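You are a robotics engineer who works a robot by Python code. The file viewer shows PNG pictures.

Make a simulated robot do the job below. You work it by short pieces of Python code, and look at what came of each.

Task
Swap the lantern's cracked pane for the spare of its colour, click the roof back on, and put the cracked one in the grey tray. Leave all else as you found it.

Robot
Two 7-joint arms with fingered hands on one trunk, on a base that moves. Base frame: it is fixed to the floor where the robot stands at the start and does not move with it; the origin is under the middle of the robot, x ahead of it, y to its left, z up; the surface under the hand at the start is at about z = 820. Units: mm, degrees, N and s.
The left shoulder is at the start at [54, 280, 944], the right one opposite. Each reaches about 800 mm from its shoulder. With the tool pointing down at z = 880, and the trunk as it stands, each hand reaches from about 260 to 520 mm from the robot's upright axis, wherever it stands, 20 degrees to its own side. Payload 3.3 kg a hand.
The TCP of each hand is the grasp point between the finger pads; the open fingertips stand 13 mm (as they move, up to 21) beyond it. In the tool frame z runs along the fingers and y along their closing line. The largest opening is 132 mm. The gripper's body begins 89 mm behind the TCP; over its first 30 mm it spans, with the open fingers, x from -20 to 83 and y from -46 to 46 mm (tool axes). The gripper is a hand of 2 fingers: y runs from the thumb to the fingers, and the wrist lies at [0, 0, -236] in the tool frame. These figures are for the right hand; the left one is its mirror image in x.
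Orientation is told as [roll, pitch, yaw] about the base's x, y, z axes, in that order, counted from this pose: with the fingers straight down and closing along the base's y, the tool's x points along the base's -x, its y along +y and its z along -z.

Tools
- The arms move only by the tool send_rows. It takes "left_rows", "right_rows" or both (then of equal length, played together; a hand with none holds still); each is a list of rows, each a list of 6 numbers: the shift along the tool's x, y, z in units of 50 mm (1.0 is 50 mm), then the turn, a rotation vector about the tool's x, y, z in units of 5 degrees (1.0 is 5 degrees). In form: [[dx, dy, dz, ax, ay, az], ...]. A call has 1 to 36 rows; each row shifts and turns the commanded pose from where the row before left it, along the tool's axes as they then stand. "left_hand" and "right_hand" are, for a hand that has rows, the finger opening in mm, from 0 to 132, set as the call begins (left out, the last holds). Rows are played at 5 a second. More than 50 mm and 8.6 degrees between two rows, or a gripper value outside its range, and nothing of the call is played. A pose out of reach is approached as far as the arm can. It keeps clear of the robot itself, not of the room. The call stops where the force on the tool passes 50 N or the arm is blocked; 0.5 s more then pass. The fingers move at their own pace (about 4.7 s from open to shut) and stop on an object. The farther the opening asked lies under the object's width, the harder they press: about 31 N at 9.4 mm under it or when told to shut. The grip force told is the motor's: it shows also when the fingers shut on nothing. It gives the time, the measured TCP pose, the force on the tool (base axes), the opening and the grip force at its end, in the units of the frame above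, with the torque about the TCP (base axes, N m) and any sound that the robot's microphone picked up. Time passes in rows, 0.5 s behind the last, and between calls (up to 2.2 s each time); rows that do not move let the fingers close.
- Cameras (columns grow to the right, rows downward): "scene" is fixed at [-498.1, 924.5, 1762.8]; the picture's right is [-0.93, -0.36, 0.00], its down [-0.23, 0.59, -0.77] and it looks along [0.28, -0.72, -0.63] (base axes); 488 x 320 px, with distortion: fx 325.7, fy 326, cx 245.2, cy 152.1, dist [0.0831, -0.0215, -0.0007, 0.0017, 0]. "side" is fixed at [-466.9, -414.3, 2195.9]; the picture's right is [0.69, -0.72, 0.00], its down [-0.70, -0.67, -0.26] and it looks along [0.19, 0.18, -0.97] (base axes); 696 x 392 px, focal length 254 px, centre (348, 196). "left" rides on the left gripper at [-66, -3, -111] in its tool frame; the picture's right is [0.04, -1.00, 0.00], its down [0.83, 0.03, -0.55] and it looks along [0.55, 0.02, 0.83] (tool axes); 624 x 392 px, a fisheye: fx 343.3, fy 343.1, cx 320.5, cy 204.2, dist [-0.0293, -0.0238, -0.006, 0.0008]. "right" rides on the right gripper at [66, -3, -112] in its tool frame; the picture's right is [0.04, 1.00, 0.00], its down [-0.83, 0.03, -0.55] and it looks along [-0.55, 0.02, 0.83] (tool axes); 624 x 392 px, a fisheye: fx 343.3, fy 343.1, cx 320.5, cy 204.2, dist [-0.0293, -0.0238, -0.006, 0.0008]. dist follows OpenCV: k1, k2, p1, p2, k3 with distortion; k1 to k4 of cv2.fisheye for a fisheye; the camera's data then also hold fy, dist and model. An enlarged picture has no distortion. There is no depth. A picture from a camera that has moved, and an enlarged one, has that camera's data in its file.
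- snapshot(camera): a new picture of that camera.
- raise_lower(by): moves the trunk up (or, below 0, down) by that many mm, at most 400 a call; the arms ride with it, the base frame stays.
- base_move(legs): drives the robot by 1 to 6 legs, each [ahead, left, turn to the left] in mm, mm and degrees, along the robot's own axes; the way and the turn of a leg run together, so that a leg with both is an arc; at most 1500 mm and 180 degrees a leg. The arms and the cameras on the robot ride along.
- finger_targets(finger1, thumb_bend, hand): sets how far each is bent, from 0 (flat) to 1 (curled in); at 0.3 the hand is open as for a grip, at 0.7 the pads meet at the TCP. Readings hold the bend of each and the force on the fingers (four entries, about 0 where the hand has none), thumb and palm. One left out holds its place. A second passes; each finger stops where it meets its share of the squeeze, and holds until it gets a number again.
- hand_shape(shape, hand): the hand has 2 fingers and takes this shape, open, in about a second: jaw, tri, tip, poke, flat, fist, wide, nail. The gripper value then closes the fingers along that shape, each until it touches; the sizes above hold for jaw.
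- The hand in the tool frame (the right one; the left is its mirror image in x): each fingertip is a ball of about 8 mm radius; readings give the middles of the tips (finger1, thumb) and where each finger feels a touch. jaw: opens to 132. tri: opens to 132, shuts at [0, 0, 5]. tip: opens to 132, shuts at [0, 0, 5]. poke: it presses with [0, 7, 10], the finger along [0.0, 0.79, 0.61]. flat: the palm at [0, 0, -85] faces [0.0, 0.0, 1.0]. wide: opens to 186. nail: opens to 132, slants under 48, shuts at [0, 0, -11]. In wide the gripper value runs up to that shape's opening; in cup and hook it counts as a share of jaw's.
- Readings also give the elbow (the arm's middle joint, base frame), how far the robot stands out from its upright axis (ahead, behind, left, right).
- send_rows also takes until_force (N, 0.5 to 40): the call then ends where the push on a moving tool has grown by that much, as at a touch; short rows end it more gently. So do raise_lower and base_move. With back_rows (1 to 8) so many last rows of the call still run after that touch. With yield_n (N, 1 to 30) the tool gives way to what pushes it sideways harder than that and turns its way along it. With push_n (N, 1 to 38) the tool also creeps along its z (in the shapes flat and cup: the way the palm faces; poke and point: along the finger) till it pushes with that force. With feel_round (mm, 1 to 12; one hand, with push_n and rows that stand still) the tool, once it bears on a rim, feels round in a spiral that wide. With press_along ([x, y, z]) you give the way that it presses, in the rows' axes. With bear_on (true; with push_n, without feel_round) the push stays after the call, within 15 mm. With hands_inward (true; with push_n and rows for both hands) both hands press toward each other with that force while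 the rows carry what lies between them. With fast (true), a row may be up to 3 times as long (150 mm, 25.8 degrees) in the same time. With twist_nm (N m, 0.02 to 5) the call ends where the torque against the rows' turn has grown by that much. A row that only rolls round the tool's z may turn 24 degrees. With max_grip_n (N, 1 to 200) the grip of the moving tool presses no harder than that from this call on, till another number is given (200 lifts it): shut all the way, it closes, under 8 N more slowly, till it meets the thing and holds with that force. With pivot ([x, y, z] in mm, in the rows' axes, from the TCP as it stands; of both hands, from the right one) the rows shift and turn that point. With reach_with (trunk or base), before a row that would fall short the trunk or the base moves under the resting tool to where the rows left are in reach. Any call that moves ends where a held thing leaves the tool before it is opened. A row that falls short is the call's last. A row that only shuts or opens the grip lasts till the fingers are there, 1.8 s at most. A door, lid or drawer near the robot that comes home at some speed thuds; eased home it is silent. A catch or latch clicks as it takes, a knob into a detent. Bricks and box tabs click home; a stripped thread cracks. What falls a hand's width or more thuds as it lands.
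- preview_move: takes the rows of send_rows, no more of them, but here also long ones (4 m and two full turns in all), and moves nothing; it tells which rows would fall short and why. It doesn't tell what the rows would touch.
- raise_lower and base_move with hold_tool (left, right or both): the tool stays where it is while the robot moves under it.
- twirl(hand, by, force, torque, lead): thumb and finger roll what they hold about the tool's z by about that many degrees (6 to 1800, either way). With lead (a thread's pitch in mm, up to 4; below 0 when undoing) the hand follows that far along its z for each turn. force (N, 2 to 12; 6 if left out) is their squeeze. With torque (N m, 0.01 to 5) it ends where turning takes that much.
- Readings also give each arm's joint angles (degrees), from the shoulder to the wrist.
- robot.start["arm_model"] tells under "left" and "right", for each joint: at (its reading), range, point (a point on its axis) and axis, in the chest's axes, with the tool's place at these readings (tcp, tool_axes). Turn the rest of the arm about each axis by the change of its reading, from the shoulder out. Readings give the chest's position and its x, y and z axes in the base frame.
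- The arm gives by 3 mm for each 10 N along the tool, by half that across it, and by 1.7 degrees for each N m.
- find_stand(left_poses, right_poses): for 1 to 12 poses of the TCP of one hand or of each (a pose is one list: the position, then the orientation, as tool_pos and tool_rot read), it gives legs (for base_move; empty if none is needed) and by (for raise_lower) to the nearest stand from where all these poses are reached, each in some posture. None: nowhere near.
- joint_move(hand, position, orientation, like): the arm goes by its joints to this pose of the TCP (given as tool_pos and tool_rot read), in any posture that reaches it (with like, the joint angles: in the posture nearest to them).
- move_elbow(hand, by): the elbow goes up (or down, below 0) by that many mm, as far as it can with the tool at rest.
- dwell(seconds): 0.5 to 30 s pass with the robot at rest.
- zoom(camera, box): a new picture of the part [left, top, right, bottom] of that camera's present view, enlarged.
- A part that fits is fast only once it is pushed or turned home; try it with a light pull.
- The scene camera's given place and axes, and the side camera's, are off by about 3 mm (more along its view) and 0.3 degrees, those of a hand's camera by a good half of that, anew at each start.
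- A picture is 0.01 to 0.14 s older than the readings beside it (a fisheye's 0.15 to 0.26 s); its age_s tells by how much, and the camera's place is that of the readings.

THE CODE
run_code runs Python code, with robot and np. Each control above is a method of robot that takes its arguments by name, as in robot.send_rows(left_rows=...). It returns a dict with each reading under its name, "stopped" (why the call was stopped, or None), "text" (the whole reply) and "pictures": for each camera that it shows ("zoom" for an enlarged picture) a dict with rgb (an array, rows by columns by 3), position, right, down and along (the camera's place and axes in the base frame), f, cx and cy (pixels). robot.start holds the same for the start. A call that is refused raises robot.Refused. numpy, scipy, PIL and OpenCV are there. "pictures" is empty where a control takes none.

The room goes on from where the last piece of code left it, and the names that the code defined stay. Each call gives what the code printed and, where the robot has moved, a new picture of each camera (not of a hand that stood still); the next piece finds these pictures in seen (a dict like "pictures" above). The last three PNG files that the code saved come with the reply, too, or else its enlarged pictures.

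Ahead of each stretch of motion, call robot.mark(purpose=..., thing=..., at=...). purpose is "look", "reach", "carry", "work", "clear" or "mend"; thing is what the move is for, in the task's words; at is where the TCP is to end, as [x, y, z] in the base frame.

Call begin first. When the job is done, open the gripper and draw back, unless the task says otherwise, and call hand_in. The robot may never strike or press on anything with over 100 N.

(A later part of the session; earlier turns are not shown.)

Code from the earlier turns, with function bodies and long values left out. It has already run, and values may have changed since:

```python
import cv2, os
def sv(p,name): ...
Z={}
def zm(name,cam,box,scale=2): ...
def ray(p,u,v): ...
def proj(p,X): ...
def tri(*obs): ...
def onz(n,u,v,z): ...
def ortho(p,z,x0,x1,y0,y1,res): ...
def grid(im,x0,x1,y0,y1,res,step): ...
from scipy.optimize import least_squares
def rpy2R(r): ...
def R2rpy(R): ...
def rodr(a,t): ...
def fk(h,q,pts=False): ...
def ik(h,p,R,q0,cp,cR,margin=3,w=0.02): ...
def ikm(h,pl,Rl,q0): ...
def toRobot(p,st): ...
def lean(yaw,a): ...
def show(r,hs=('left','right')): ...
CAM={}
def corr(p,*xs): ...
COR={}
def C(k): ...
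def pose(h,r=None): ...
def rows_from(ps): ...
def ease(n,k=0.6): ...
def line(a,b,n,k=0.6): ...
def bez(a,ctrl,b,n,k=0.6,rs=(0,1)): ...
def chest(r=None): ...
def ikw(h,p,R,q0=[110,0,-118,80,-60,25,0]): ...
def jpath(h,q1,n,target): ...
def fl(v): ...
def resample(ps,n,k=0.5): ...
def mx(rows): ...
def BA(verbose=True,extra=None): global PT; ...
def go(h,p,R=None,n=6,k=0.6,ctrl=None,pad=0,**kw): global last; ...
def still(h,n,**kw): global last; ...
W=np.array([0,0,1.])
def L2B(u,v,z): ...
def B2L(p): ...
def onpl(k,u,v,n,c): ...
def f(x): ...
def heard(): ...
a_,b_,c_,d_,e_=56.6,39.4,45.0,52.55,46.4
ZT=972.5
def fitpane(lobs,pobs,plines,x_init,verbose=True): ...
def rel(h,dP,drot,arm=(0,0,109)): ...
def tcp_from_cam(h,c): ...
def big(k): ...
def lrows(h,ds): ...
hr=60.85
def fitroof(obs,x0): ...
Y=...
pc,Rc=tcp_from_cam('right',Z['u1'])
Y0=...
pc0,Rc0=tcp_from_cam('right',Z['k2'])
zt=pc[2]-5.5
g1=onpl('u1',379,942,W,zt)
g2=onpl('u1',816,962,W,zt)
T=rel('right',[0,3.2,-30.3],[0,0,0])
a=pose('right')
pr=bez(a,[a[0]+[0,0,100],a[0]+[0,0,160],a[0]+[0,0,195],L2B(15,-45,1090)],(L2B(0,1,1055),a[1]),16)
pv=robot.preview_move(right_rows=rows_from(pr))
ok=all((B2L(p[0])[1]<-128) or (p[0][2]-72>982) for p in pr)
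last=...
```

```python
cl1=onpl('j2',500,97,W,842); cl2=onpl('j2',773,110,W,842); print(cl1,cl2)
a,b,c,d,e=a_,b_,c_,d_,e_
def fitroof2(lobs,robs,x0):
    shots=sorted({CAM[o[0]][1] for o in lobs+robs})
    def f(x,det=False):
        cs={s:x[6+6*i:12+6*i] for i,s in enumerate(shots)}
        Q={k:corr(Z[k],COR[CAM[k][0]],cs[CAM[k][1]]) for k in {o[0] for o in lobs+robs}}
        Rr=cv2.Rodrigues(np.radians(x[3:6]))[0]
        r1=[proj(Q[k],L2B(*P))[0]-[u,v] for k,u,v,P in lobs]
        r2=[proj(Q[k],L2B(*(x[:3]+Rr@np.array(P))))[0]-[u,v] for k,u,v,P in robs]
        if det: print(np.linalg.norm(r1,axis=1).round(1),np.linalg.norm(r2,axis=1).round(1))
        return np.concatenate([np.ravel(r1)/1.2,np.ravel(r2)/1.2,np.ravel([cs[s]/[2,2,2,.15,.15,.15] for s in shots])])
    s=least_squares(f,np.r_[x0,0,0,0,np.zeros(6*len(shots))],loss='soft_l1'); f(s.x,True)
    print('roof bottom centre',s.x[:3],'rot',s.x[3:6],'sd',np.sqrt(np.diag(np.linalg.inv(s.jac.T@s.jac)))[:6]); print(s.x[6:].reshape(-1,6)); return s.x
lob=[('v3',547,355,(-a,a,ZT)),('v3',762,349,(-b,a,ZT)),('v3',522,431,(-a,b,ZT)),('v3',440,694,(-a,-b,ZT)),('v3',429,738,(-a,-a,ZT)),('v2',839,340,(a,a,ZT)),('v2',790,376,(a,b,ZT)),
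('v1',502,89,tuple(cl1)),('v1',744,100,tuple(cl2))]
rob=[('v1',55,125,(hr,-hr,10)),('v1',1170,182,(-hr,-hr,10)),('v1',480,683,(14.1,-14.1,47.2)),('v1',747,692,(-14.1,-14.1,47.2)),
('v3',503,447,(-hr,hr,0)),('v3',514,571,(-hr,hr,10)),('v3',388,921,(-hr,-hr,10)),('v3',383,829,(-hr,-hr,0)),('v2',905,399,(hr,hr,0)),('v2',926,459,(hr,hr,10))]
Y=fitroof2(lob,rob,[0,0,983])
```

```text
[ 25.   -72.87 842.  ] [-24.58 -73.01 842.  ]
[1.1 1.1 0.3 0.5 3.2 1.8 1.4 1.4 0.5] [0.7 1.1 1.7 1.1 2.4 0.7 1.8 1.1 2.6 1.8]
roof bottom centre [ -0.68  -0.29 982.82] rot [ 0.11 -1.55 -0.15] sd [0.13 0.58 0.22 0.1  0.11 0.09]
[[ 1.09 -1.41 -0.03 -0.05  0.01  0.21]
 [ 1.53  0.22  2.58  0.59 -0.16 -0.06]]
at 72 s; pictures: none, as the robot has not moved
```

```python
T=rel('right',np.array([0,0,975])-Y[:3],-Y[3:6],arm=(0,0,72))
last=robot.send_rows(right_rows=rows_from(line(pose('right'),T,3))); show(last,('right',)); heard()
print(B2L(pose('right')[0]))
zm('w1','right',[185,0,455,255]); CAM['w1']=('right','R18')
zm('w2','left',[345,200,545,380]); CAM['w2']=('left','L10')
zm('w3','left',[335,225,435,345]); CAM['w3']=('left','L10')
```

```text
stopped None t 72.7
right [470.6, 241.8, 1047.8] [1.2, 0.0, 86.2] F [-0.1, -1.1, -1.7] T [-0.01, 0.04, 0.0] w 20.9 gf 31.4 q [108.2, 0.5, -109.9, 88.2, -70.6, 19.5, 6.8]
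['left_fingertips: [[-0.4, 6.7, 5.3], [-0.1, -8.3, 4.2]]', 'left_touch: [[0.4, 2.2, 4.8], [0.0, -2.9, 3.8]]', 'right_fingertips: [[0.0, 17.8, 4.3], [0.0, -16.9, 3.8]]', 'right_touch: [[0.7, 14.9, 5.2], [0.4, -11.8, 4.2]]']
[   0.72   -0.25 1047.8 ]
w1 1.84 times; it has an f, cx and cy of its own (1248, 1248)
w2 2.14 times; it has an f, cx and cy of its own (1248, 1248)
w3 4.56 times; it has an f, cx and cy of its own (1248, 1248)
at 73 s; pictures: scene, right, side, w1.png, w2.png, w3.png
```

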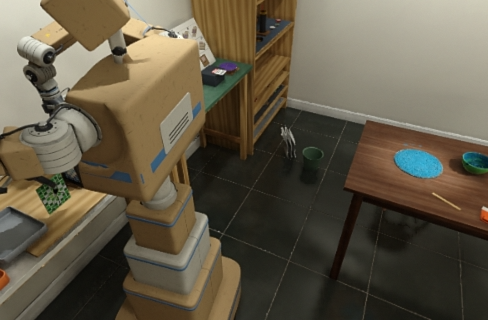

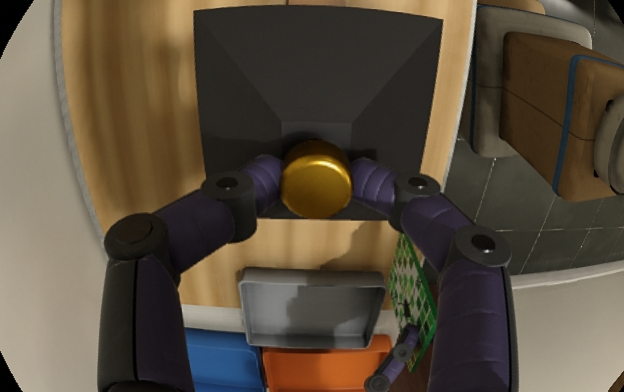

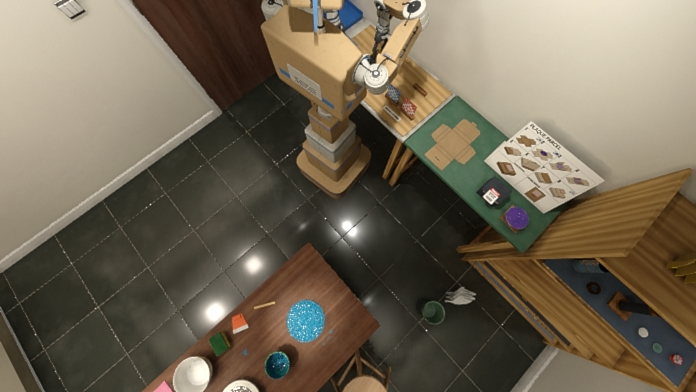

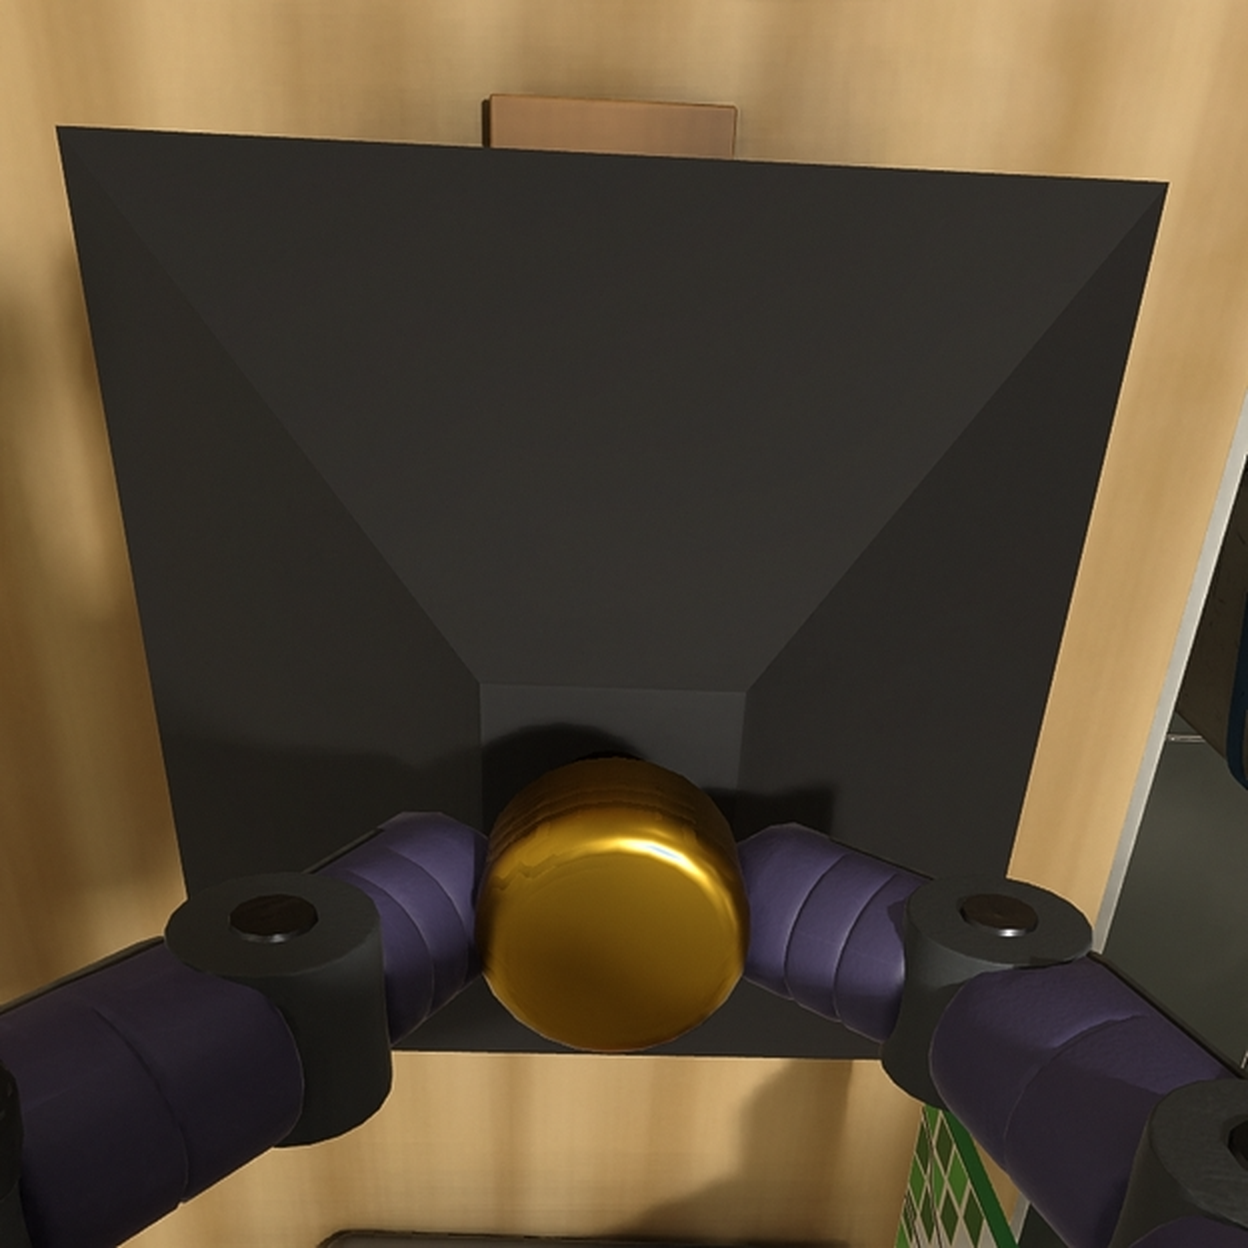

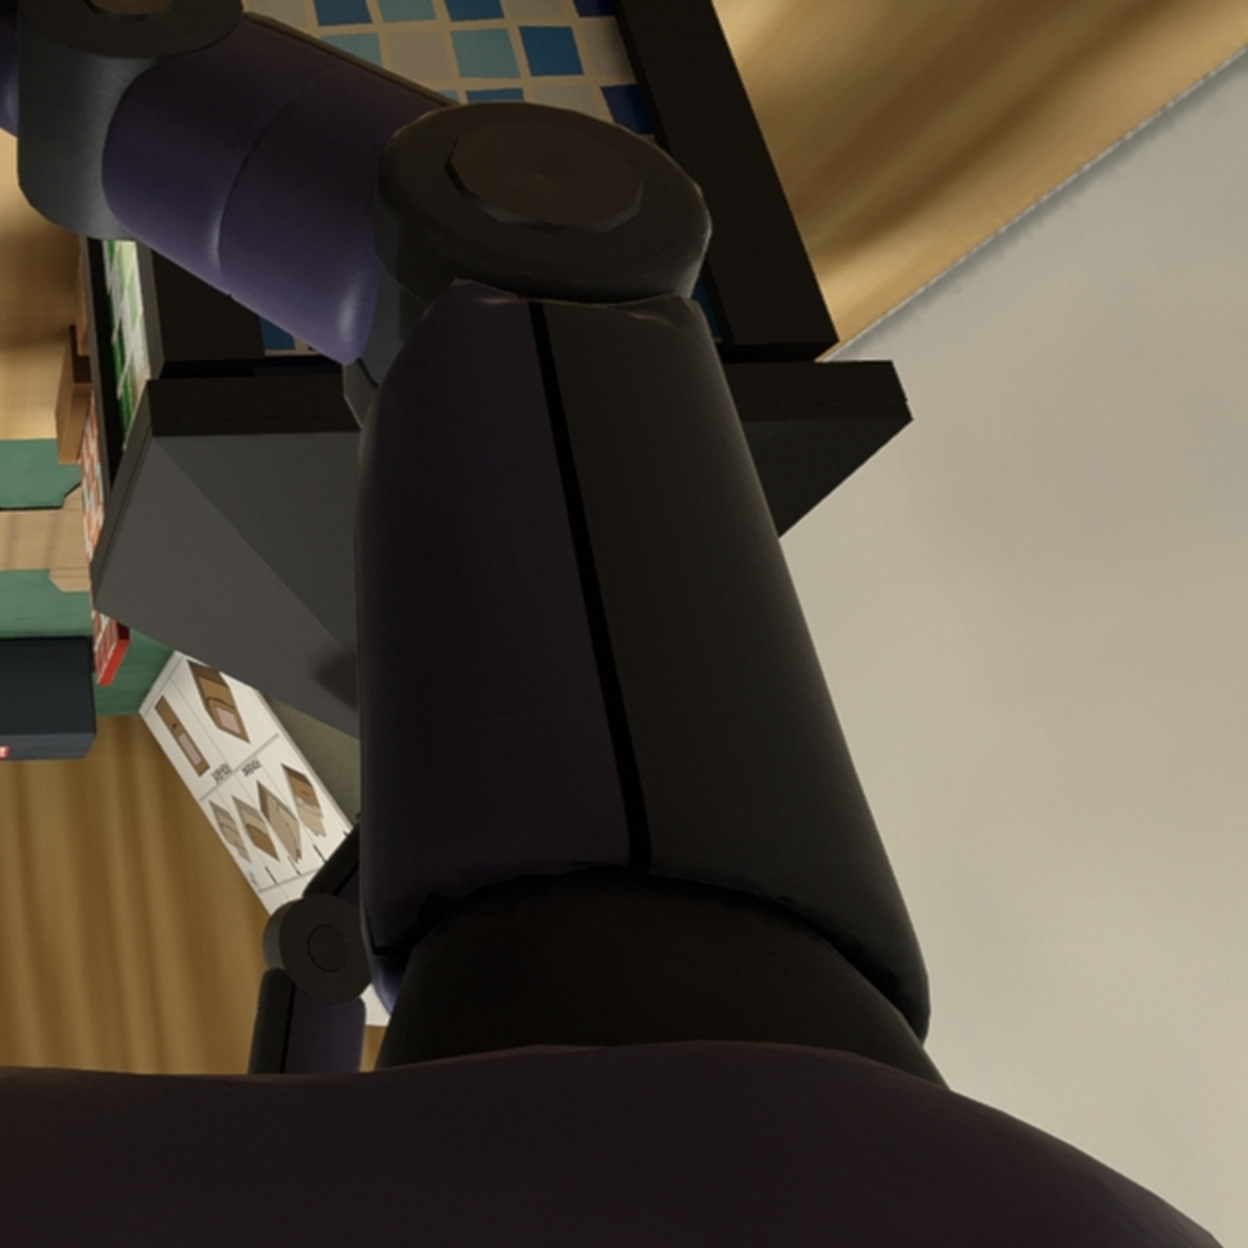

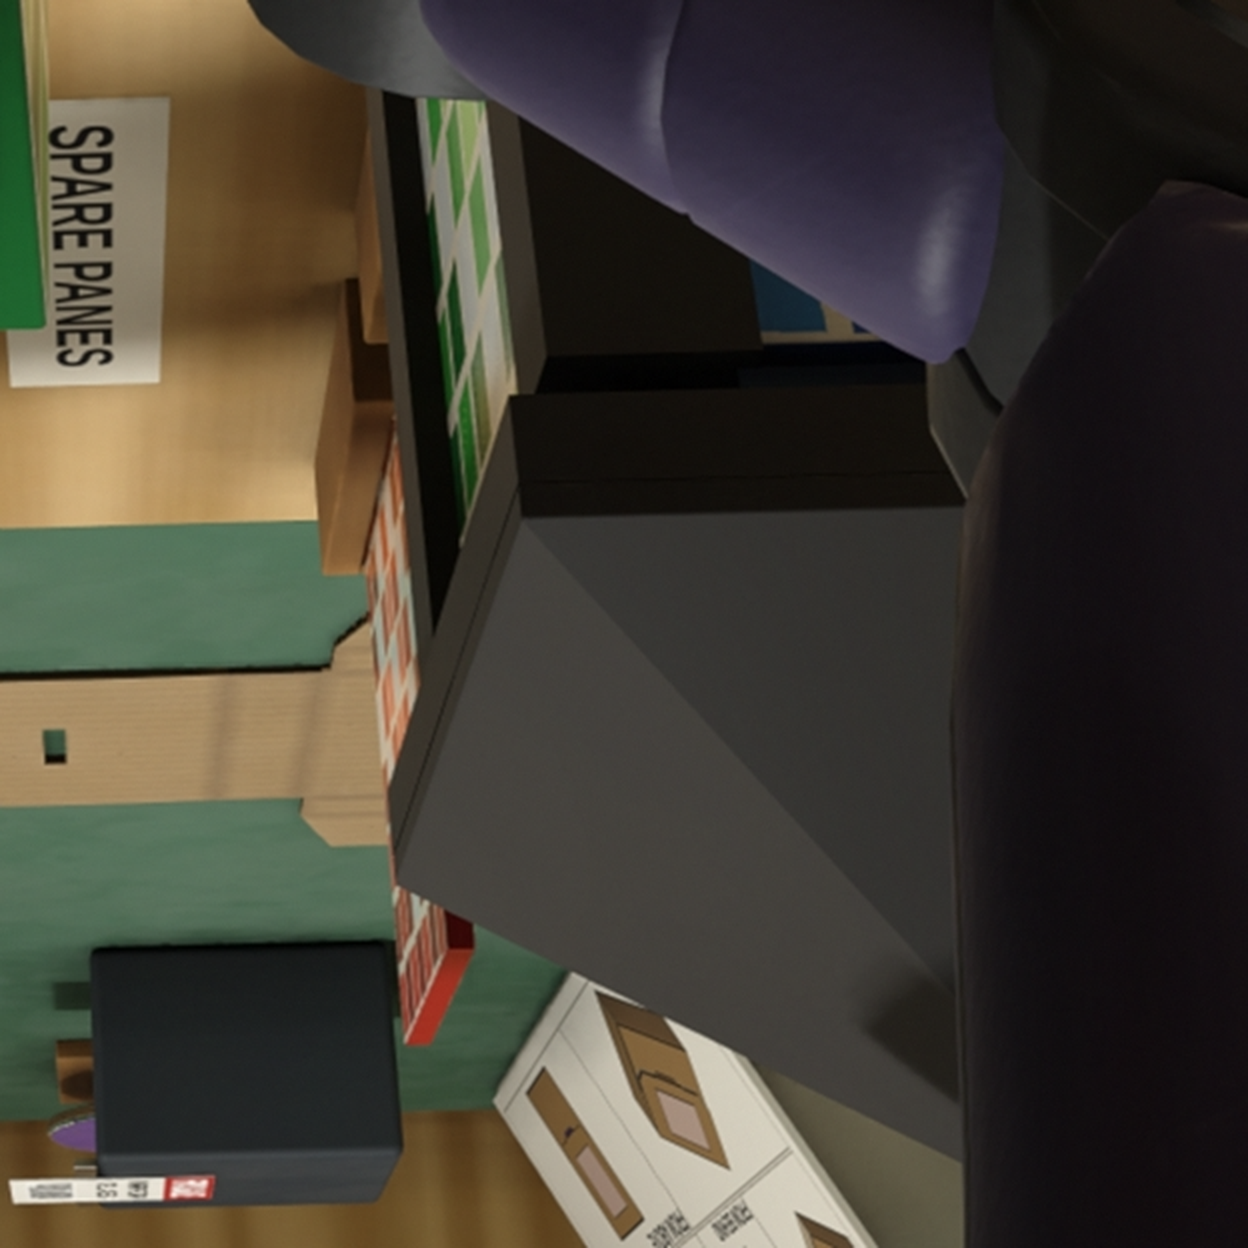

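```python
lob=[('w3',546,356,(-a,a,ZT)),('w3',761,350,(-b,a,ZT)),('w3',521,432,(-a,b,ZT)),('w3',440,694,(-a,-b,ZT)),('w2',839,341,(a,a,ZT)),
('w1',490,94,tuple(cl1)),('w1',737,106,tuple(cl2))]
rob=[('w1',55,125,(hr,-hr,10)),('w1',1170,182,(-hr,-hr,10)),('w1',480,683,(14.1,-14.1,47.2)),('w1',747,692,(-14.1,-14.1,47.2)),
('w3',509,395,(-hr,hr,0)),('w3',522,518,(-hr,hr,10)),('w3',396,885,(-hr,-hr,10)),('w3',389,793,(-hr,-hr,0)),('w2',891,360,(hr,hr,0)),('w2',914,419,(hr,hr,10))]
Y=fitroof2(lob,rob,[0,0,976])
```

```text
[1.1 1.5 0.3 2.4 3.3 0.6 0.8] [0.7 0.3 1.  0.8 0.8 0.6 1.  0.5 1.2 1.2]
roof bottom centre [  0.63  -1.85 976.95] rot [-0.13 -0.26 -0.08] sd [0.14 0.61 0.25 0.1  0.11 0.09]
[[ 1.27 -1.49  0.85 -0.12 -0.    0.1 ]
 [ 1.09 -0.05  2.04  0.45 -0.1  -0.14]]
at 73 s; pictures: none, as the robot has not moved
```

```python
robot.mark(purpose='work',thing="lantern's roof",at=fl(L2B(0,1,1039)))
last=robot.send_rows(right_rows=lrows('right',[(-0.6,1.6,-1),(0,0,-1.5),(0,0,-1.5),(0,0,-1.5),(0,0,-1.5),(0,0,-1.5),(0,0,-1.5),(0,0,-1.5),(0,0,-1)]),until_force=5); show(last,('right',)); heard()
print(B2L(pose('right')[0]))
zm('x1','right',[185,0,455,255]); CAM['x1']=('right','R19')
zm('x2','left',[345,200,545,380]); CAM['x2']=('left','L10')
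zm('x3','left',[335,225,435,345]); CAM['x3']=('left','L10')
```

```text
stopped stopped in row 9 (right hand): the force on the tool changed by as much as was asked; the commanded pose now lies on the row's line, as far along as the tool got t 75.0
right [469.6, 244.5, 1038.2] [1.3, 0.1, 86.2] F [0.2, 0.9, -1.0] T [0.02, -0.03, 0.02] w 20.9 gf 31.2 q [107.4, -0.3, -111.2, 87.8, -69.1, 18.9, 7.3]
['left_fingertips: [[-0.4, 6.7, 5.3], [-0.1, -8.3, 4.2]]', 'left_touch: [[-0.2, 2.3, 4.7], [-0.2, -3.0, 4.0]]', 'right_fingertips: [[0.0, 17.8, 4.3], [0.0, -16.9, 3.8]]', 'right_touch: [[1.5, 13.8, 5.5], [1.1, -12.8, 4.2]]']
[  -0.46    2.37 1038.2 ]
x1 1.84 times; it has an f, cx and cy of its own (1248, 1248)
x2 2.14 times; it has an f, cx and cy of its own (1248, 1248)
x3 4.56 times; it has an f, cx and cy of its own (1248, 1248)
at 75 s; pictures: scene, right, side, x1.png, x2.png, x3.png
```

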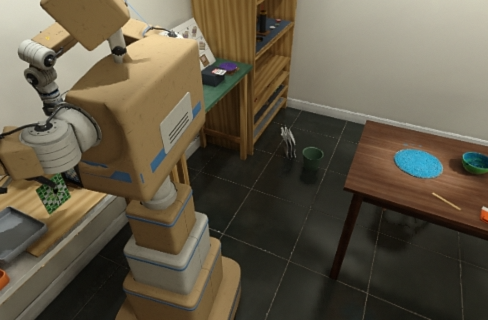

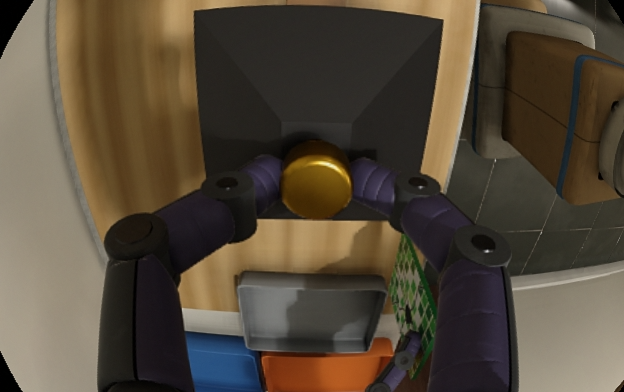

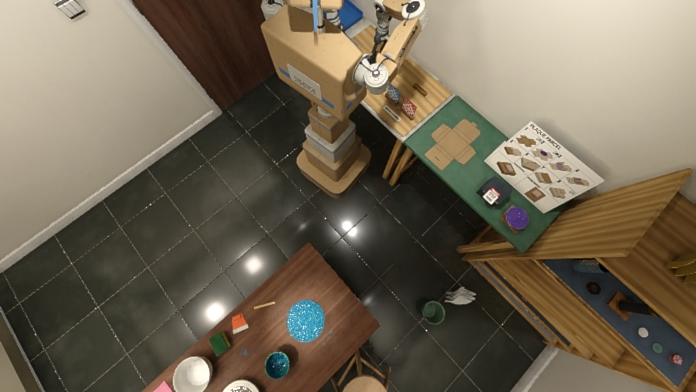

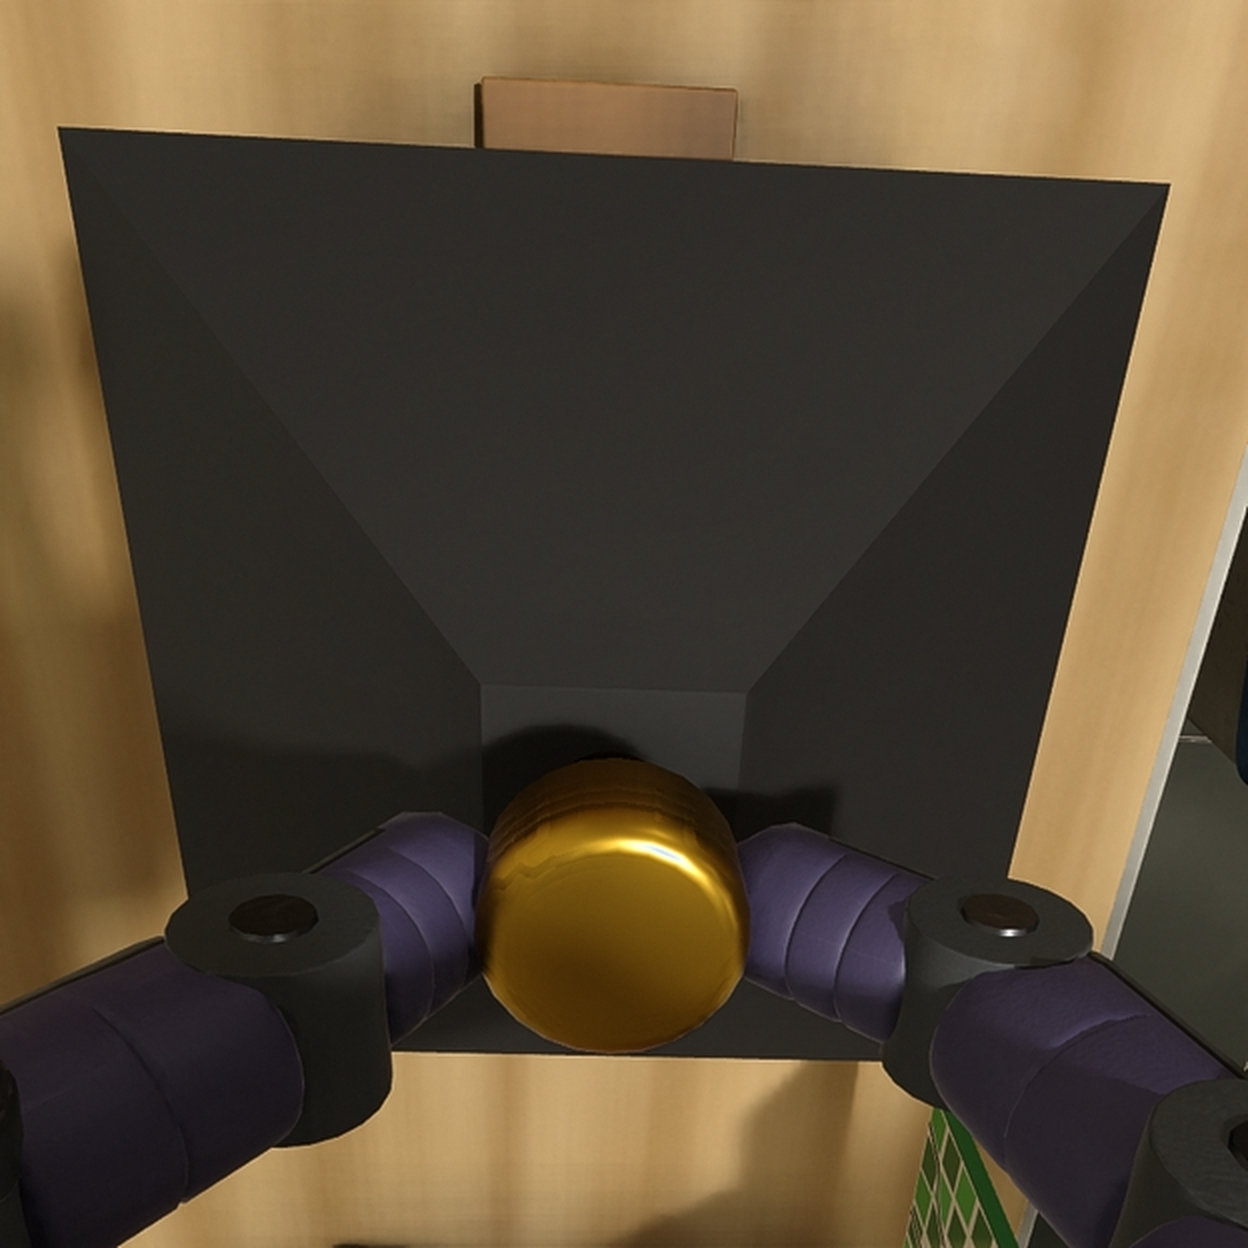

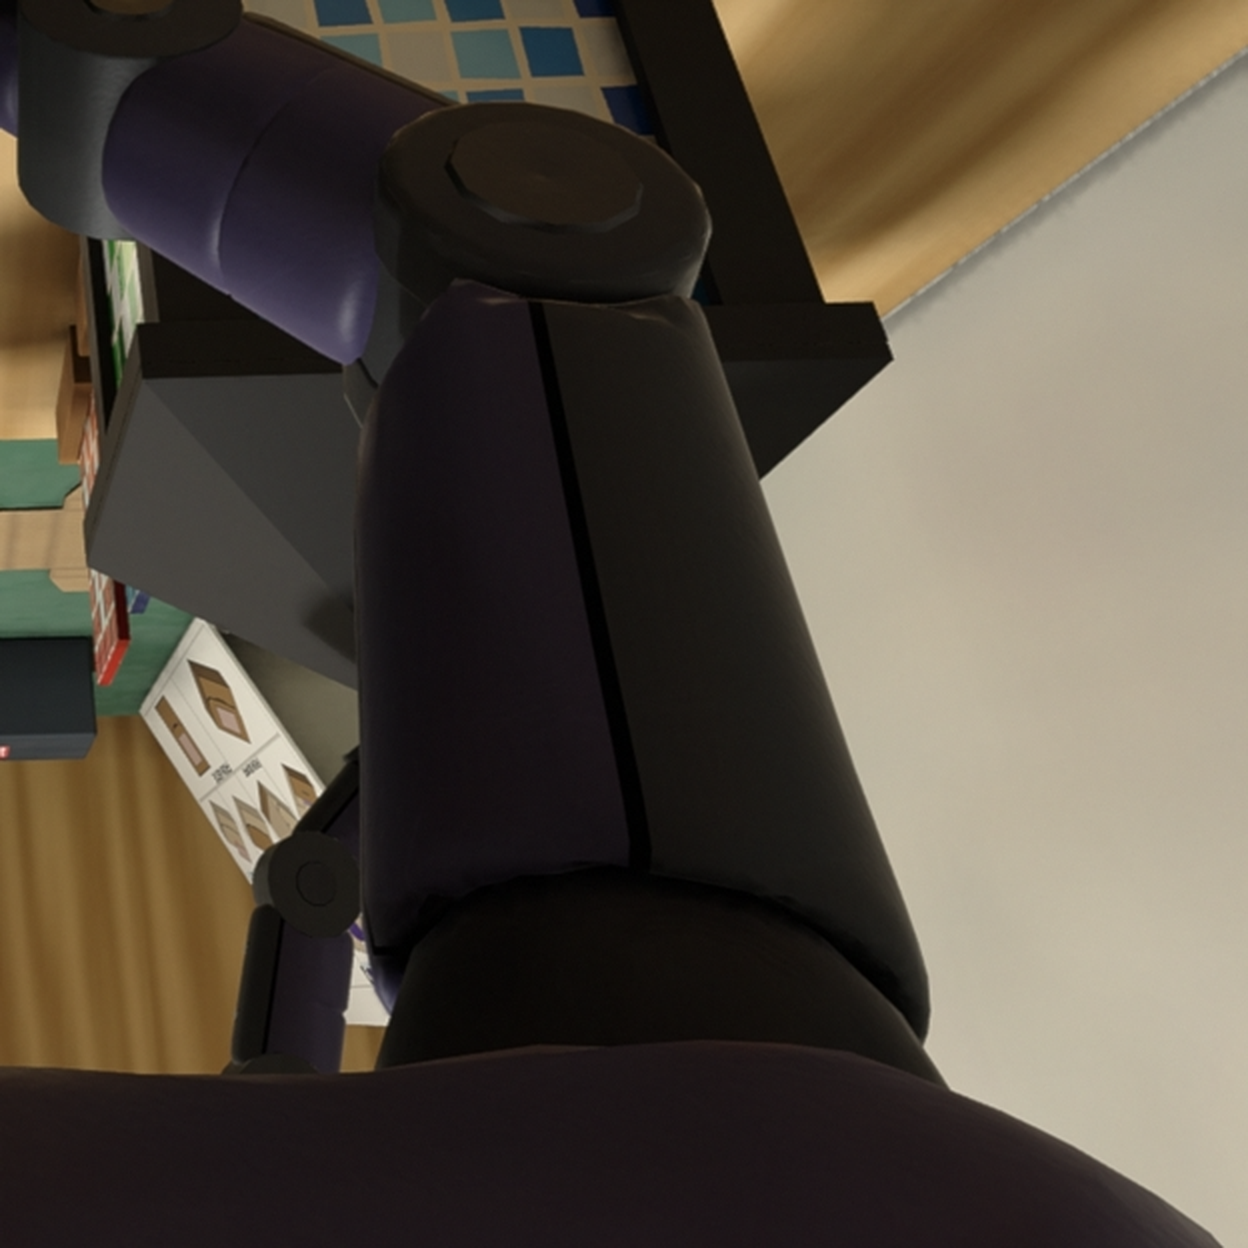

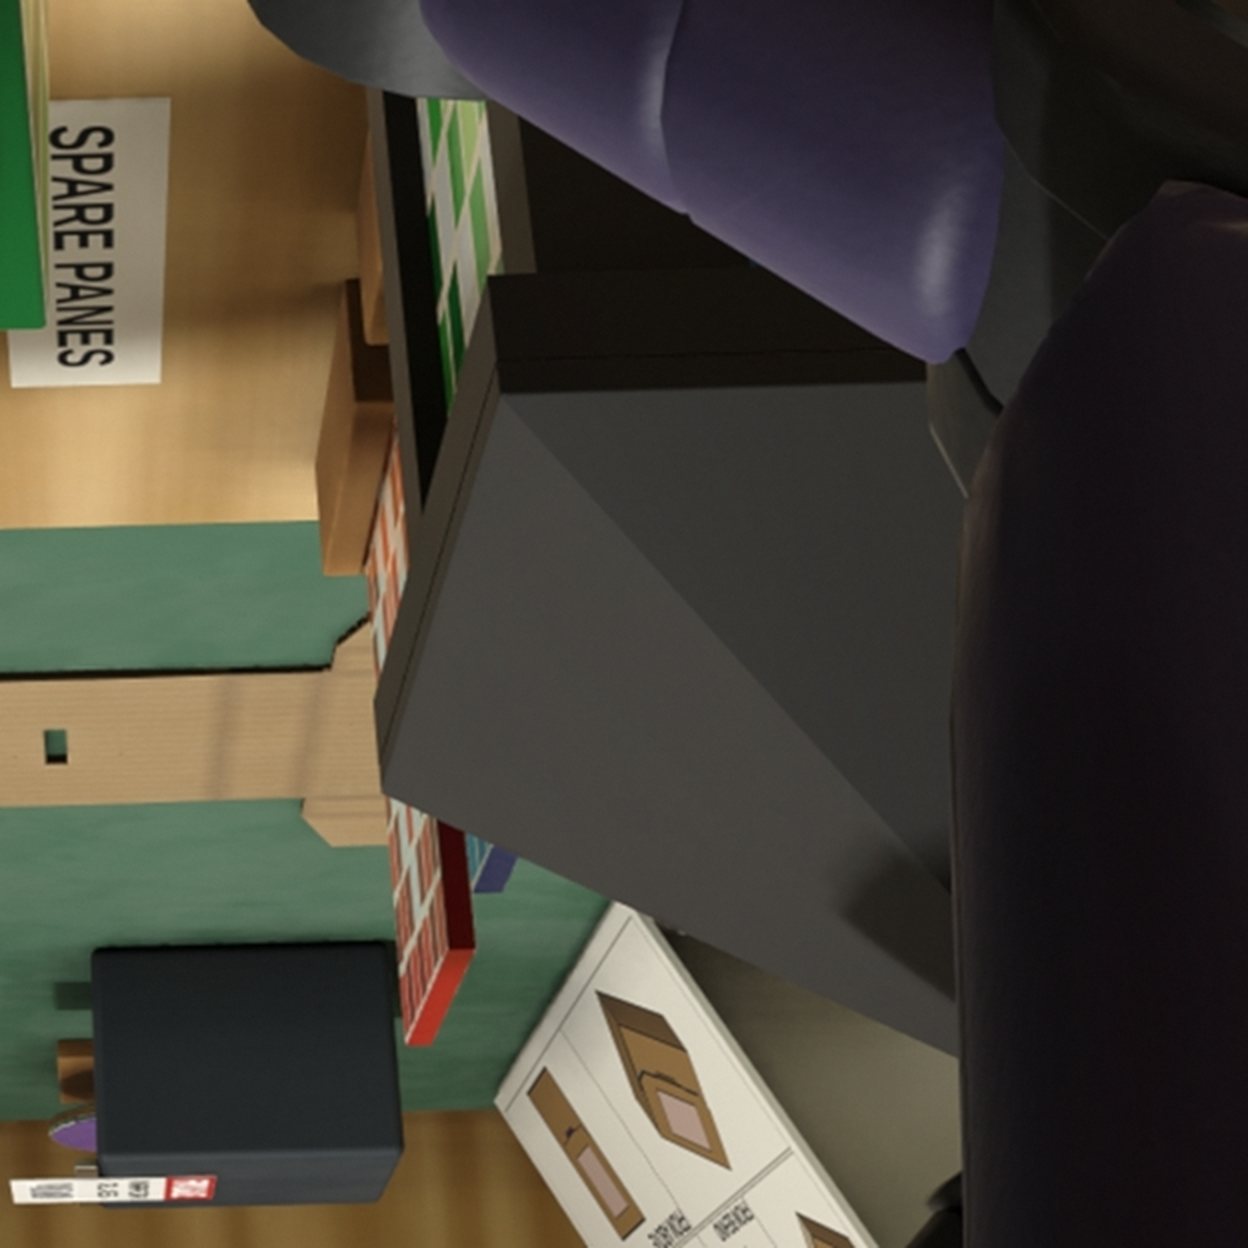

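```python
last=robot.send_rows(right_rows=lrows('right',[(0,0,-1.5)]*3+[(0,0,-1)]*6),until_force=18); print(last['text'])
zm('y3','left',[335,225,435,345]); CAM['y3']=('left','L10')
```

```text
time_s: 77.5
left_tool_pos: [384.2, 433.3, 991.1]
left_tool_rot: [-0.1, 25.0, 86.1]
left_contact_force: [-0.6, 0.6, -0.8]
left_wrist_torque: [0.0, -0.01, 0.0]
left_gripper_width: 1.7
left_finger_force: 19.6
left_shape: jaw
left_bend: [0.7, 0.69]
left_finger forces: [19.4, 0.1, 0.0, 0.1, 19.4, 0.0]
left_fingertips: [[-0.4, 6.7, 5.3], [-0.1, -8.3, 4.2]]
left_touch: [[0.3, 1.9, 4.6], [0.0, -3.5, 4.2]]
left_joint angles: [93.5, 37.8, -109.5, 118.9, -49.9, 2.2, -20.3]
left_elbow: [315.9, 738.0, 1329.6]
right_tool_pos: [470.6, 244.1, 1039.1]
right_tool_rot: [1.7, 0.2, 86.3]
right_contact_force: [-1.5, 2.4, 0.6]
right_wrist_torque: [0.0, 0.0, 0.01]
right_gripper_width: 21.0
right_finger_force: 31.0
right_shape: jaw
right_bend: [0.64, 0.64]
right_finger forces: [30.7, 0.0, 0.0, 0.1, 28.9, 0.1]
right_fingertips: [[0.0, 17.8, 4.3], [0.5, -16.6, 3.0]]
right_touch: [[0.4, 14.3, 4.5], [0.7, -12.1, 4.4]]
right_joint angles: [107.0, -0.6, -111.4, 86.7, -69.2, 19.5, 6.4]
right_elbow: [409.2, 53.8, 1404.7]
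right joints allow a turn about the tool's z of: [170.0, -200.0]
trunk travel left (down, up): [-609.0, 152.0]
robot x, y, heading: [83.9, 278.3, 5.1]
stands out: [442.0, 292.0, 507.0, 338.0]
chest position: [92.7, 278.1, 1327.2]
chest axes: [[0.9957, 0.0921, -0.008], [-0.0922, 0.9957, -0.0016], [0.0078, 0.0023, 1.0]]
heard: snap
stopped in row 9 (right hand): the force on the tool changed by as much as was asked; the commanded pose now lies on the row's line, as far along as the tool got
y3 4.56 times; it has an f, cx and cy of its own (1248, 1248)
at 77 s; pictures: scene, side, y3.png
```

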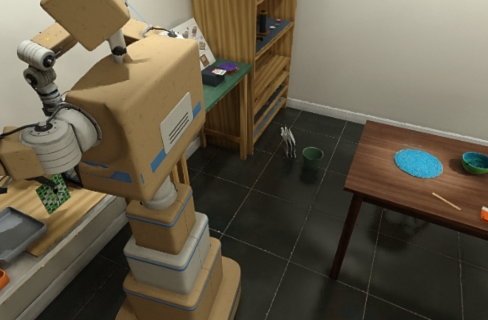

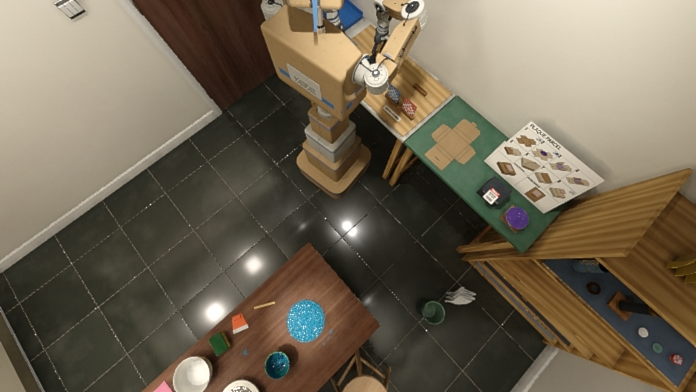

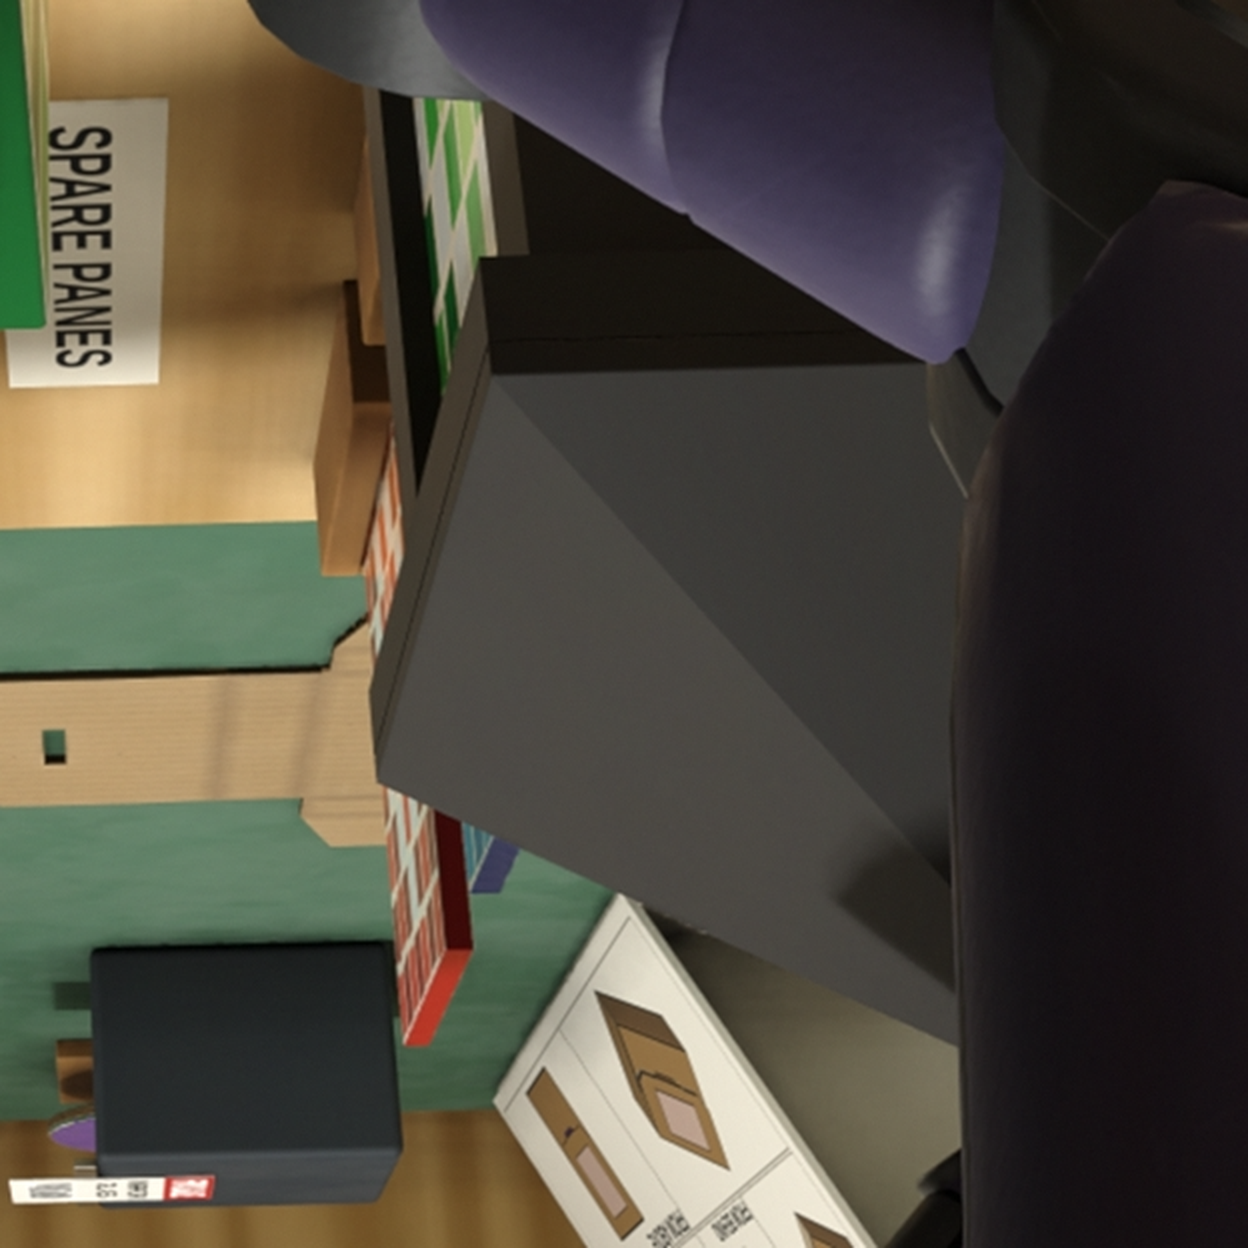

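```python
robot.mark(purpose='work',thing="lantern's roof",at=fl(pose('right')[0]+[0,0,2]))
last=robot.send_rows(right_rows=lrows('right',[(0,0,0.5)]*5+[(0,0,0)]*3),until_force=4.5); show(last,('right',)); heard()
zm('y4','left',[335,225,435,345]); CAM['y4']=('left','L10')
```

```text
stopped stopped in row 6 (right hand): the force on the tool changed by as much as was asked; the commanded pose now lies on the row's line, as far along as the tool got t 79.1
right [470.4, 244.1, 1039.4] [1.7, 0.3, 86.2] F [0.0, 1.5, -2.9] T [0.02, -0.03, -0.01] w 20.9 gf 31.2 q [107.1, -0.6, -111.3, 86.9, -69.3, 19.4, 6.7]
['left_fingertips: [[-0.4, 6.7, 5.3], [-0.1, -8.3, 4.2]]', 'left_touch: [[-0.8, 1.5, 5.3], [-0.2, -3.2, 4.2]]', 'right_fingertips: [[0.0, 17.8, 4.3], [-0.3, -17.2, 4.0]]', 'right_touch: [[1.5, 13.8, 4.9], [0.4, -11.9, 3.9]]']
y4 4.56 times; it has an f, cx and cy of its own (1248, 1248)
at 79 s; pictures: scene, side, y4.png
```

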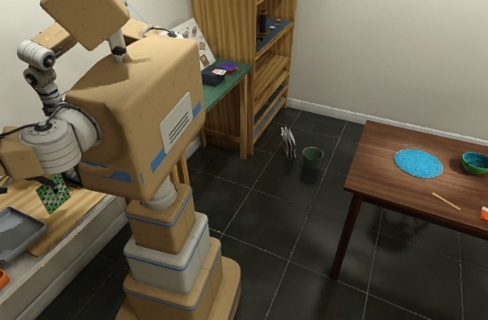

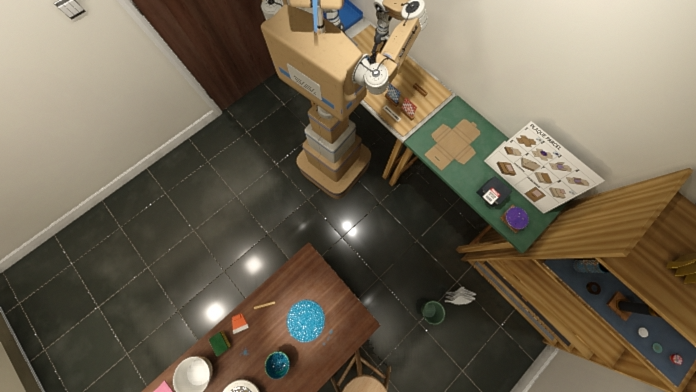

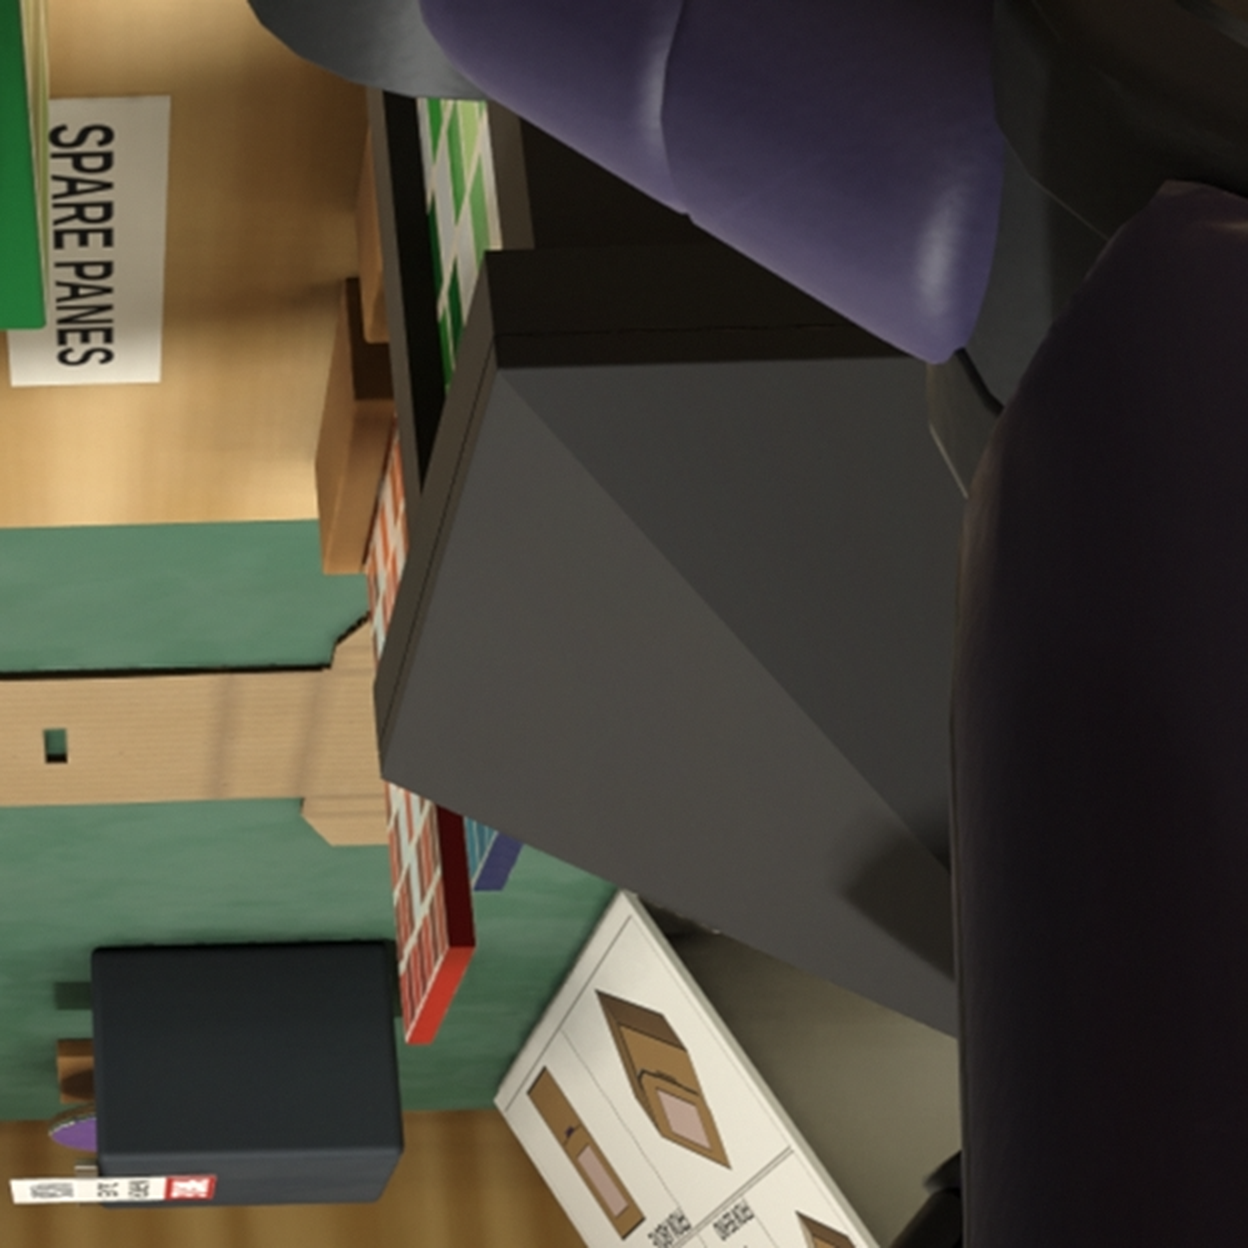

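```python
eo=[('h2',500,292,'F'),('h2',950,410,'F'),('h2',367,345,'R'),('h2',147,1000,'R'),('h2',200,1090,'B'),('h2',620,1178,'B'),('h2',1020,500,'L'),('h2',705,1140,'L'),
('j1',420,657,'R'),('j1',800,676,'R'),('j1',430,898,'L'),('j1',760,909,'L'),('j1',367,700,'B'),('j1',378,860,'B'),('j1',841,715,'F'),('j1',806,875,'F'),
('c3',500,771,'F'),('c3',950,798,'F'),('c3',1012,700,'R'),('c3',955,100,'R'),('c3',130,100,'L'),('c3',350,650,'L')]
def f(x):
    c,s=np.cos(np.radians(x[2])),np.sin(np.radians(x[2])); out=[]
    for k,u,v,w in eo:
        P=onpl(k,u,v,W,x[5])[:2]-x[:2]; q=(c*P[0]+s*P[1],-s*P[0]+c*P[1])
        out.append({'F':q[0]+x[3]/2,'B':q[0]-x[3]/2,'R':q[1]+x[4]/2,'L':q[1]-x[4]/2}[w])
    return out
s=least_squares(f,[-8,325,-1,182,148,866]); TRY=s.x; print(s.x,s.fun.round(1),L2B(s.x[0],s.x[1],s.x[5]))
zm('z1','scene',[25,165,85,225]); CAM['z1']=('scene',None)
zm('z2','right',[230,215,460,392]); CAM['z2']=('right','R20')
zm('z3','left',[220,0,420,290]); CAM['z3']=('left','L10')
```

```text
[ -5.18 323.89  -1.29 187.62 147.98 864.14] [ 0.3  1.  -0.6  0.2  0.1  0.1  1.3  1.  -0.4  0.2  0.8 -0.7 -0.7  0.4 -0.3 -1.6  0.7 -0.   0.6 -0.  -2.  -0.4] [486.48 565.61 864.14]
z1 5.45 times; it has an f, cx and cy of its own (976, 642)
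z2 2.26 times; it has an f, cx and cy of its own (1248, 1248)
z3 1.85 times; it has an f, cx and cy of its own (1248, 1248)
at 79 s; pictures: z1.png, z2.png, z3.png
```

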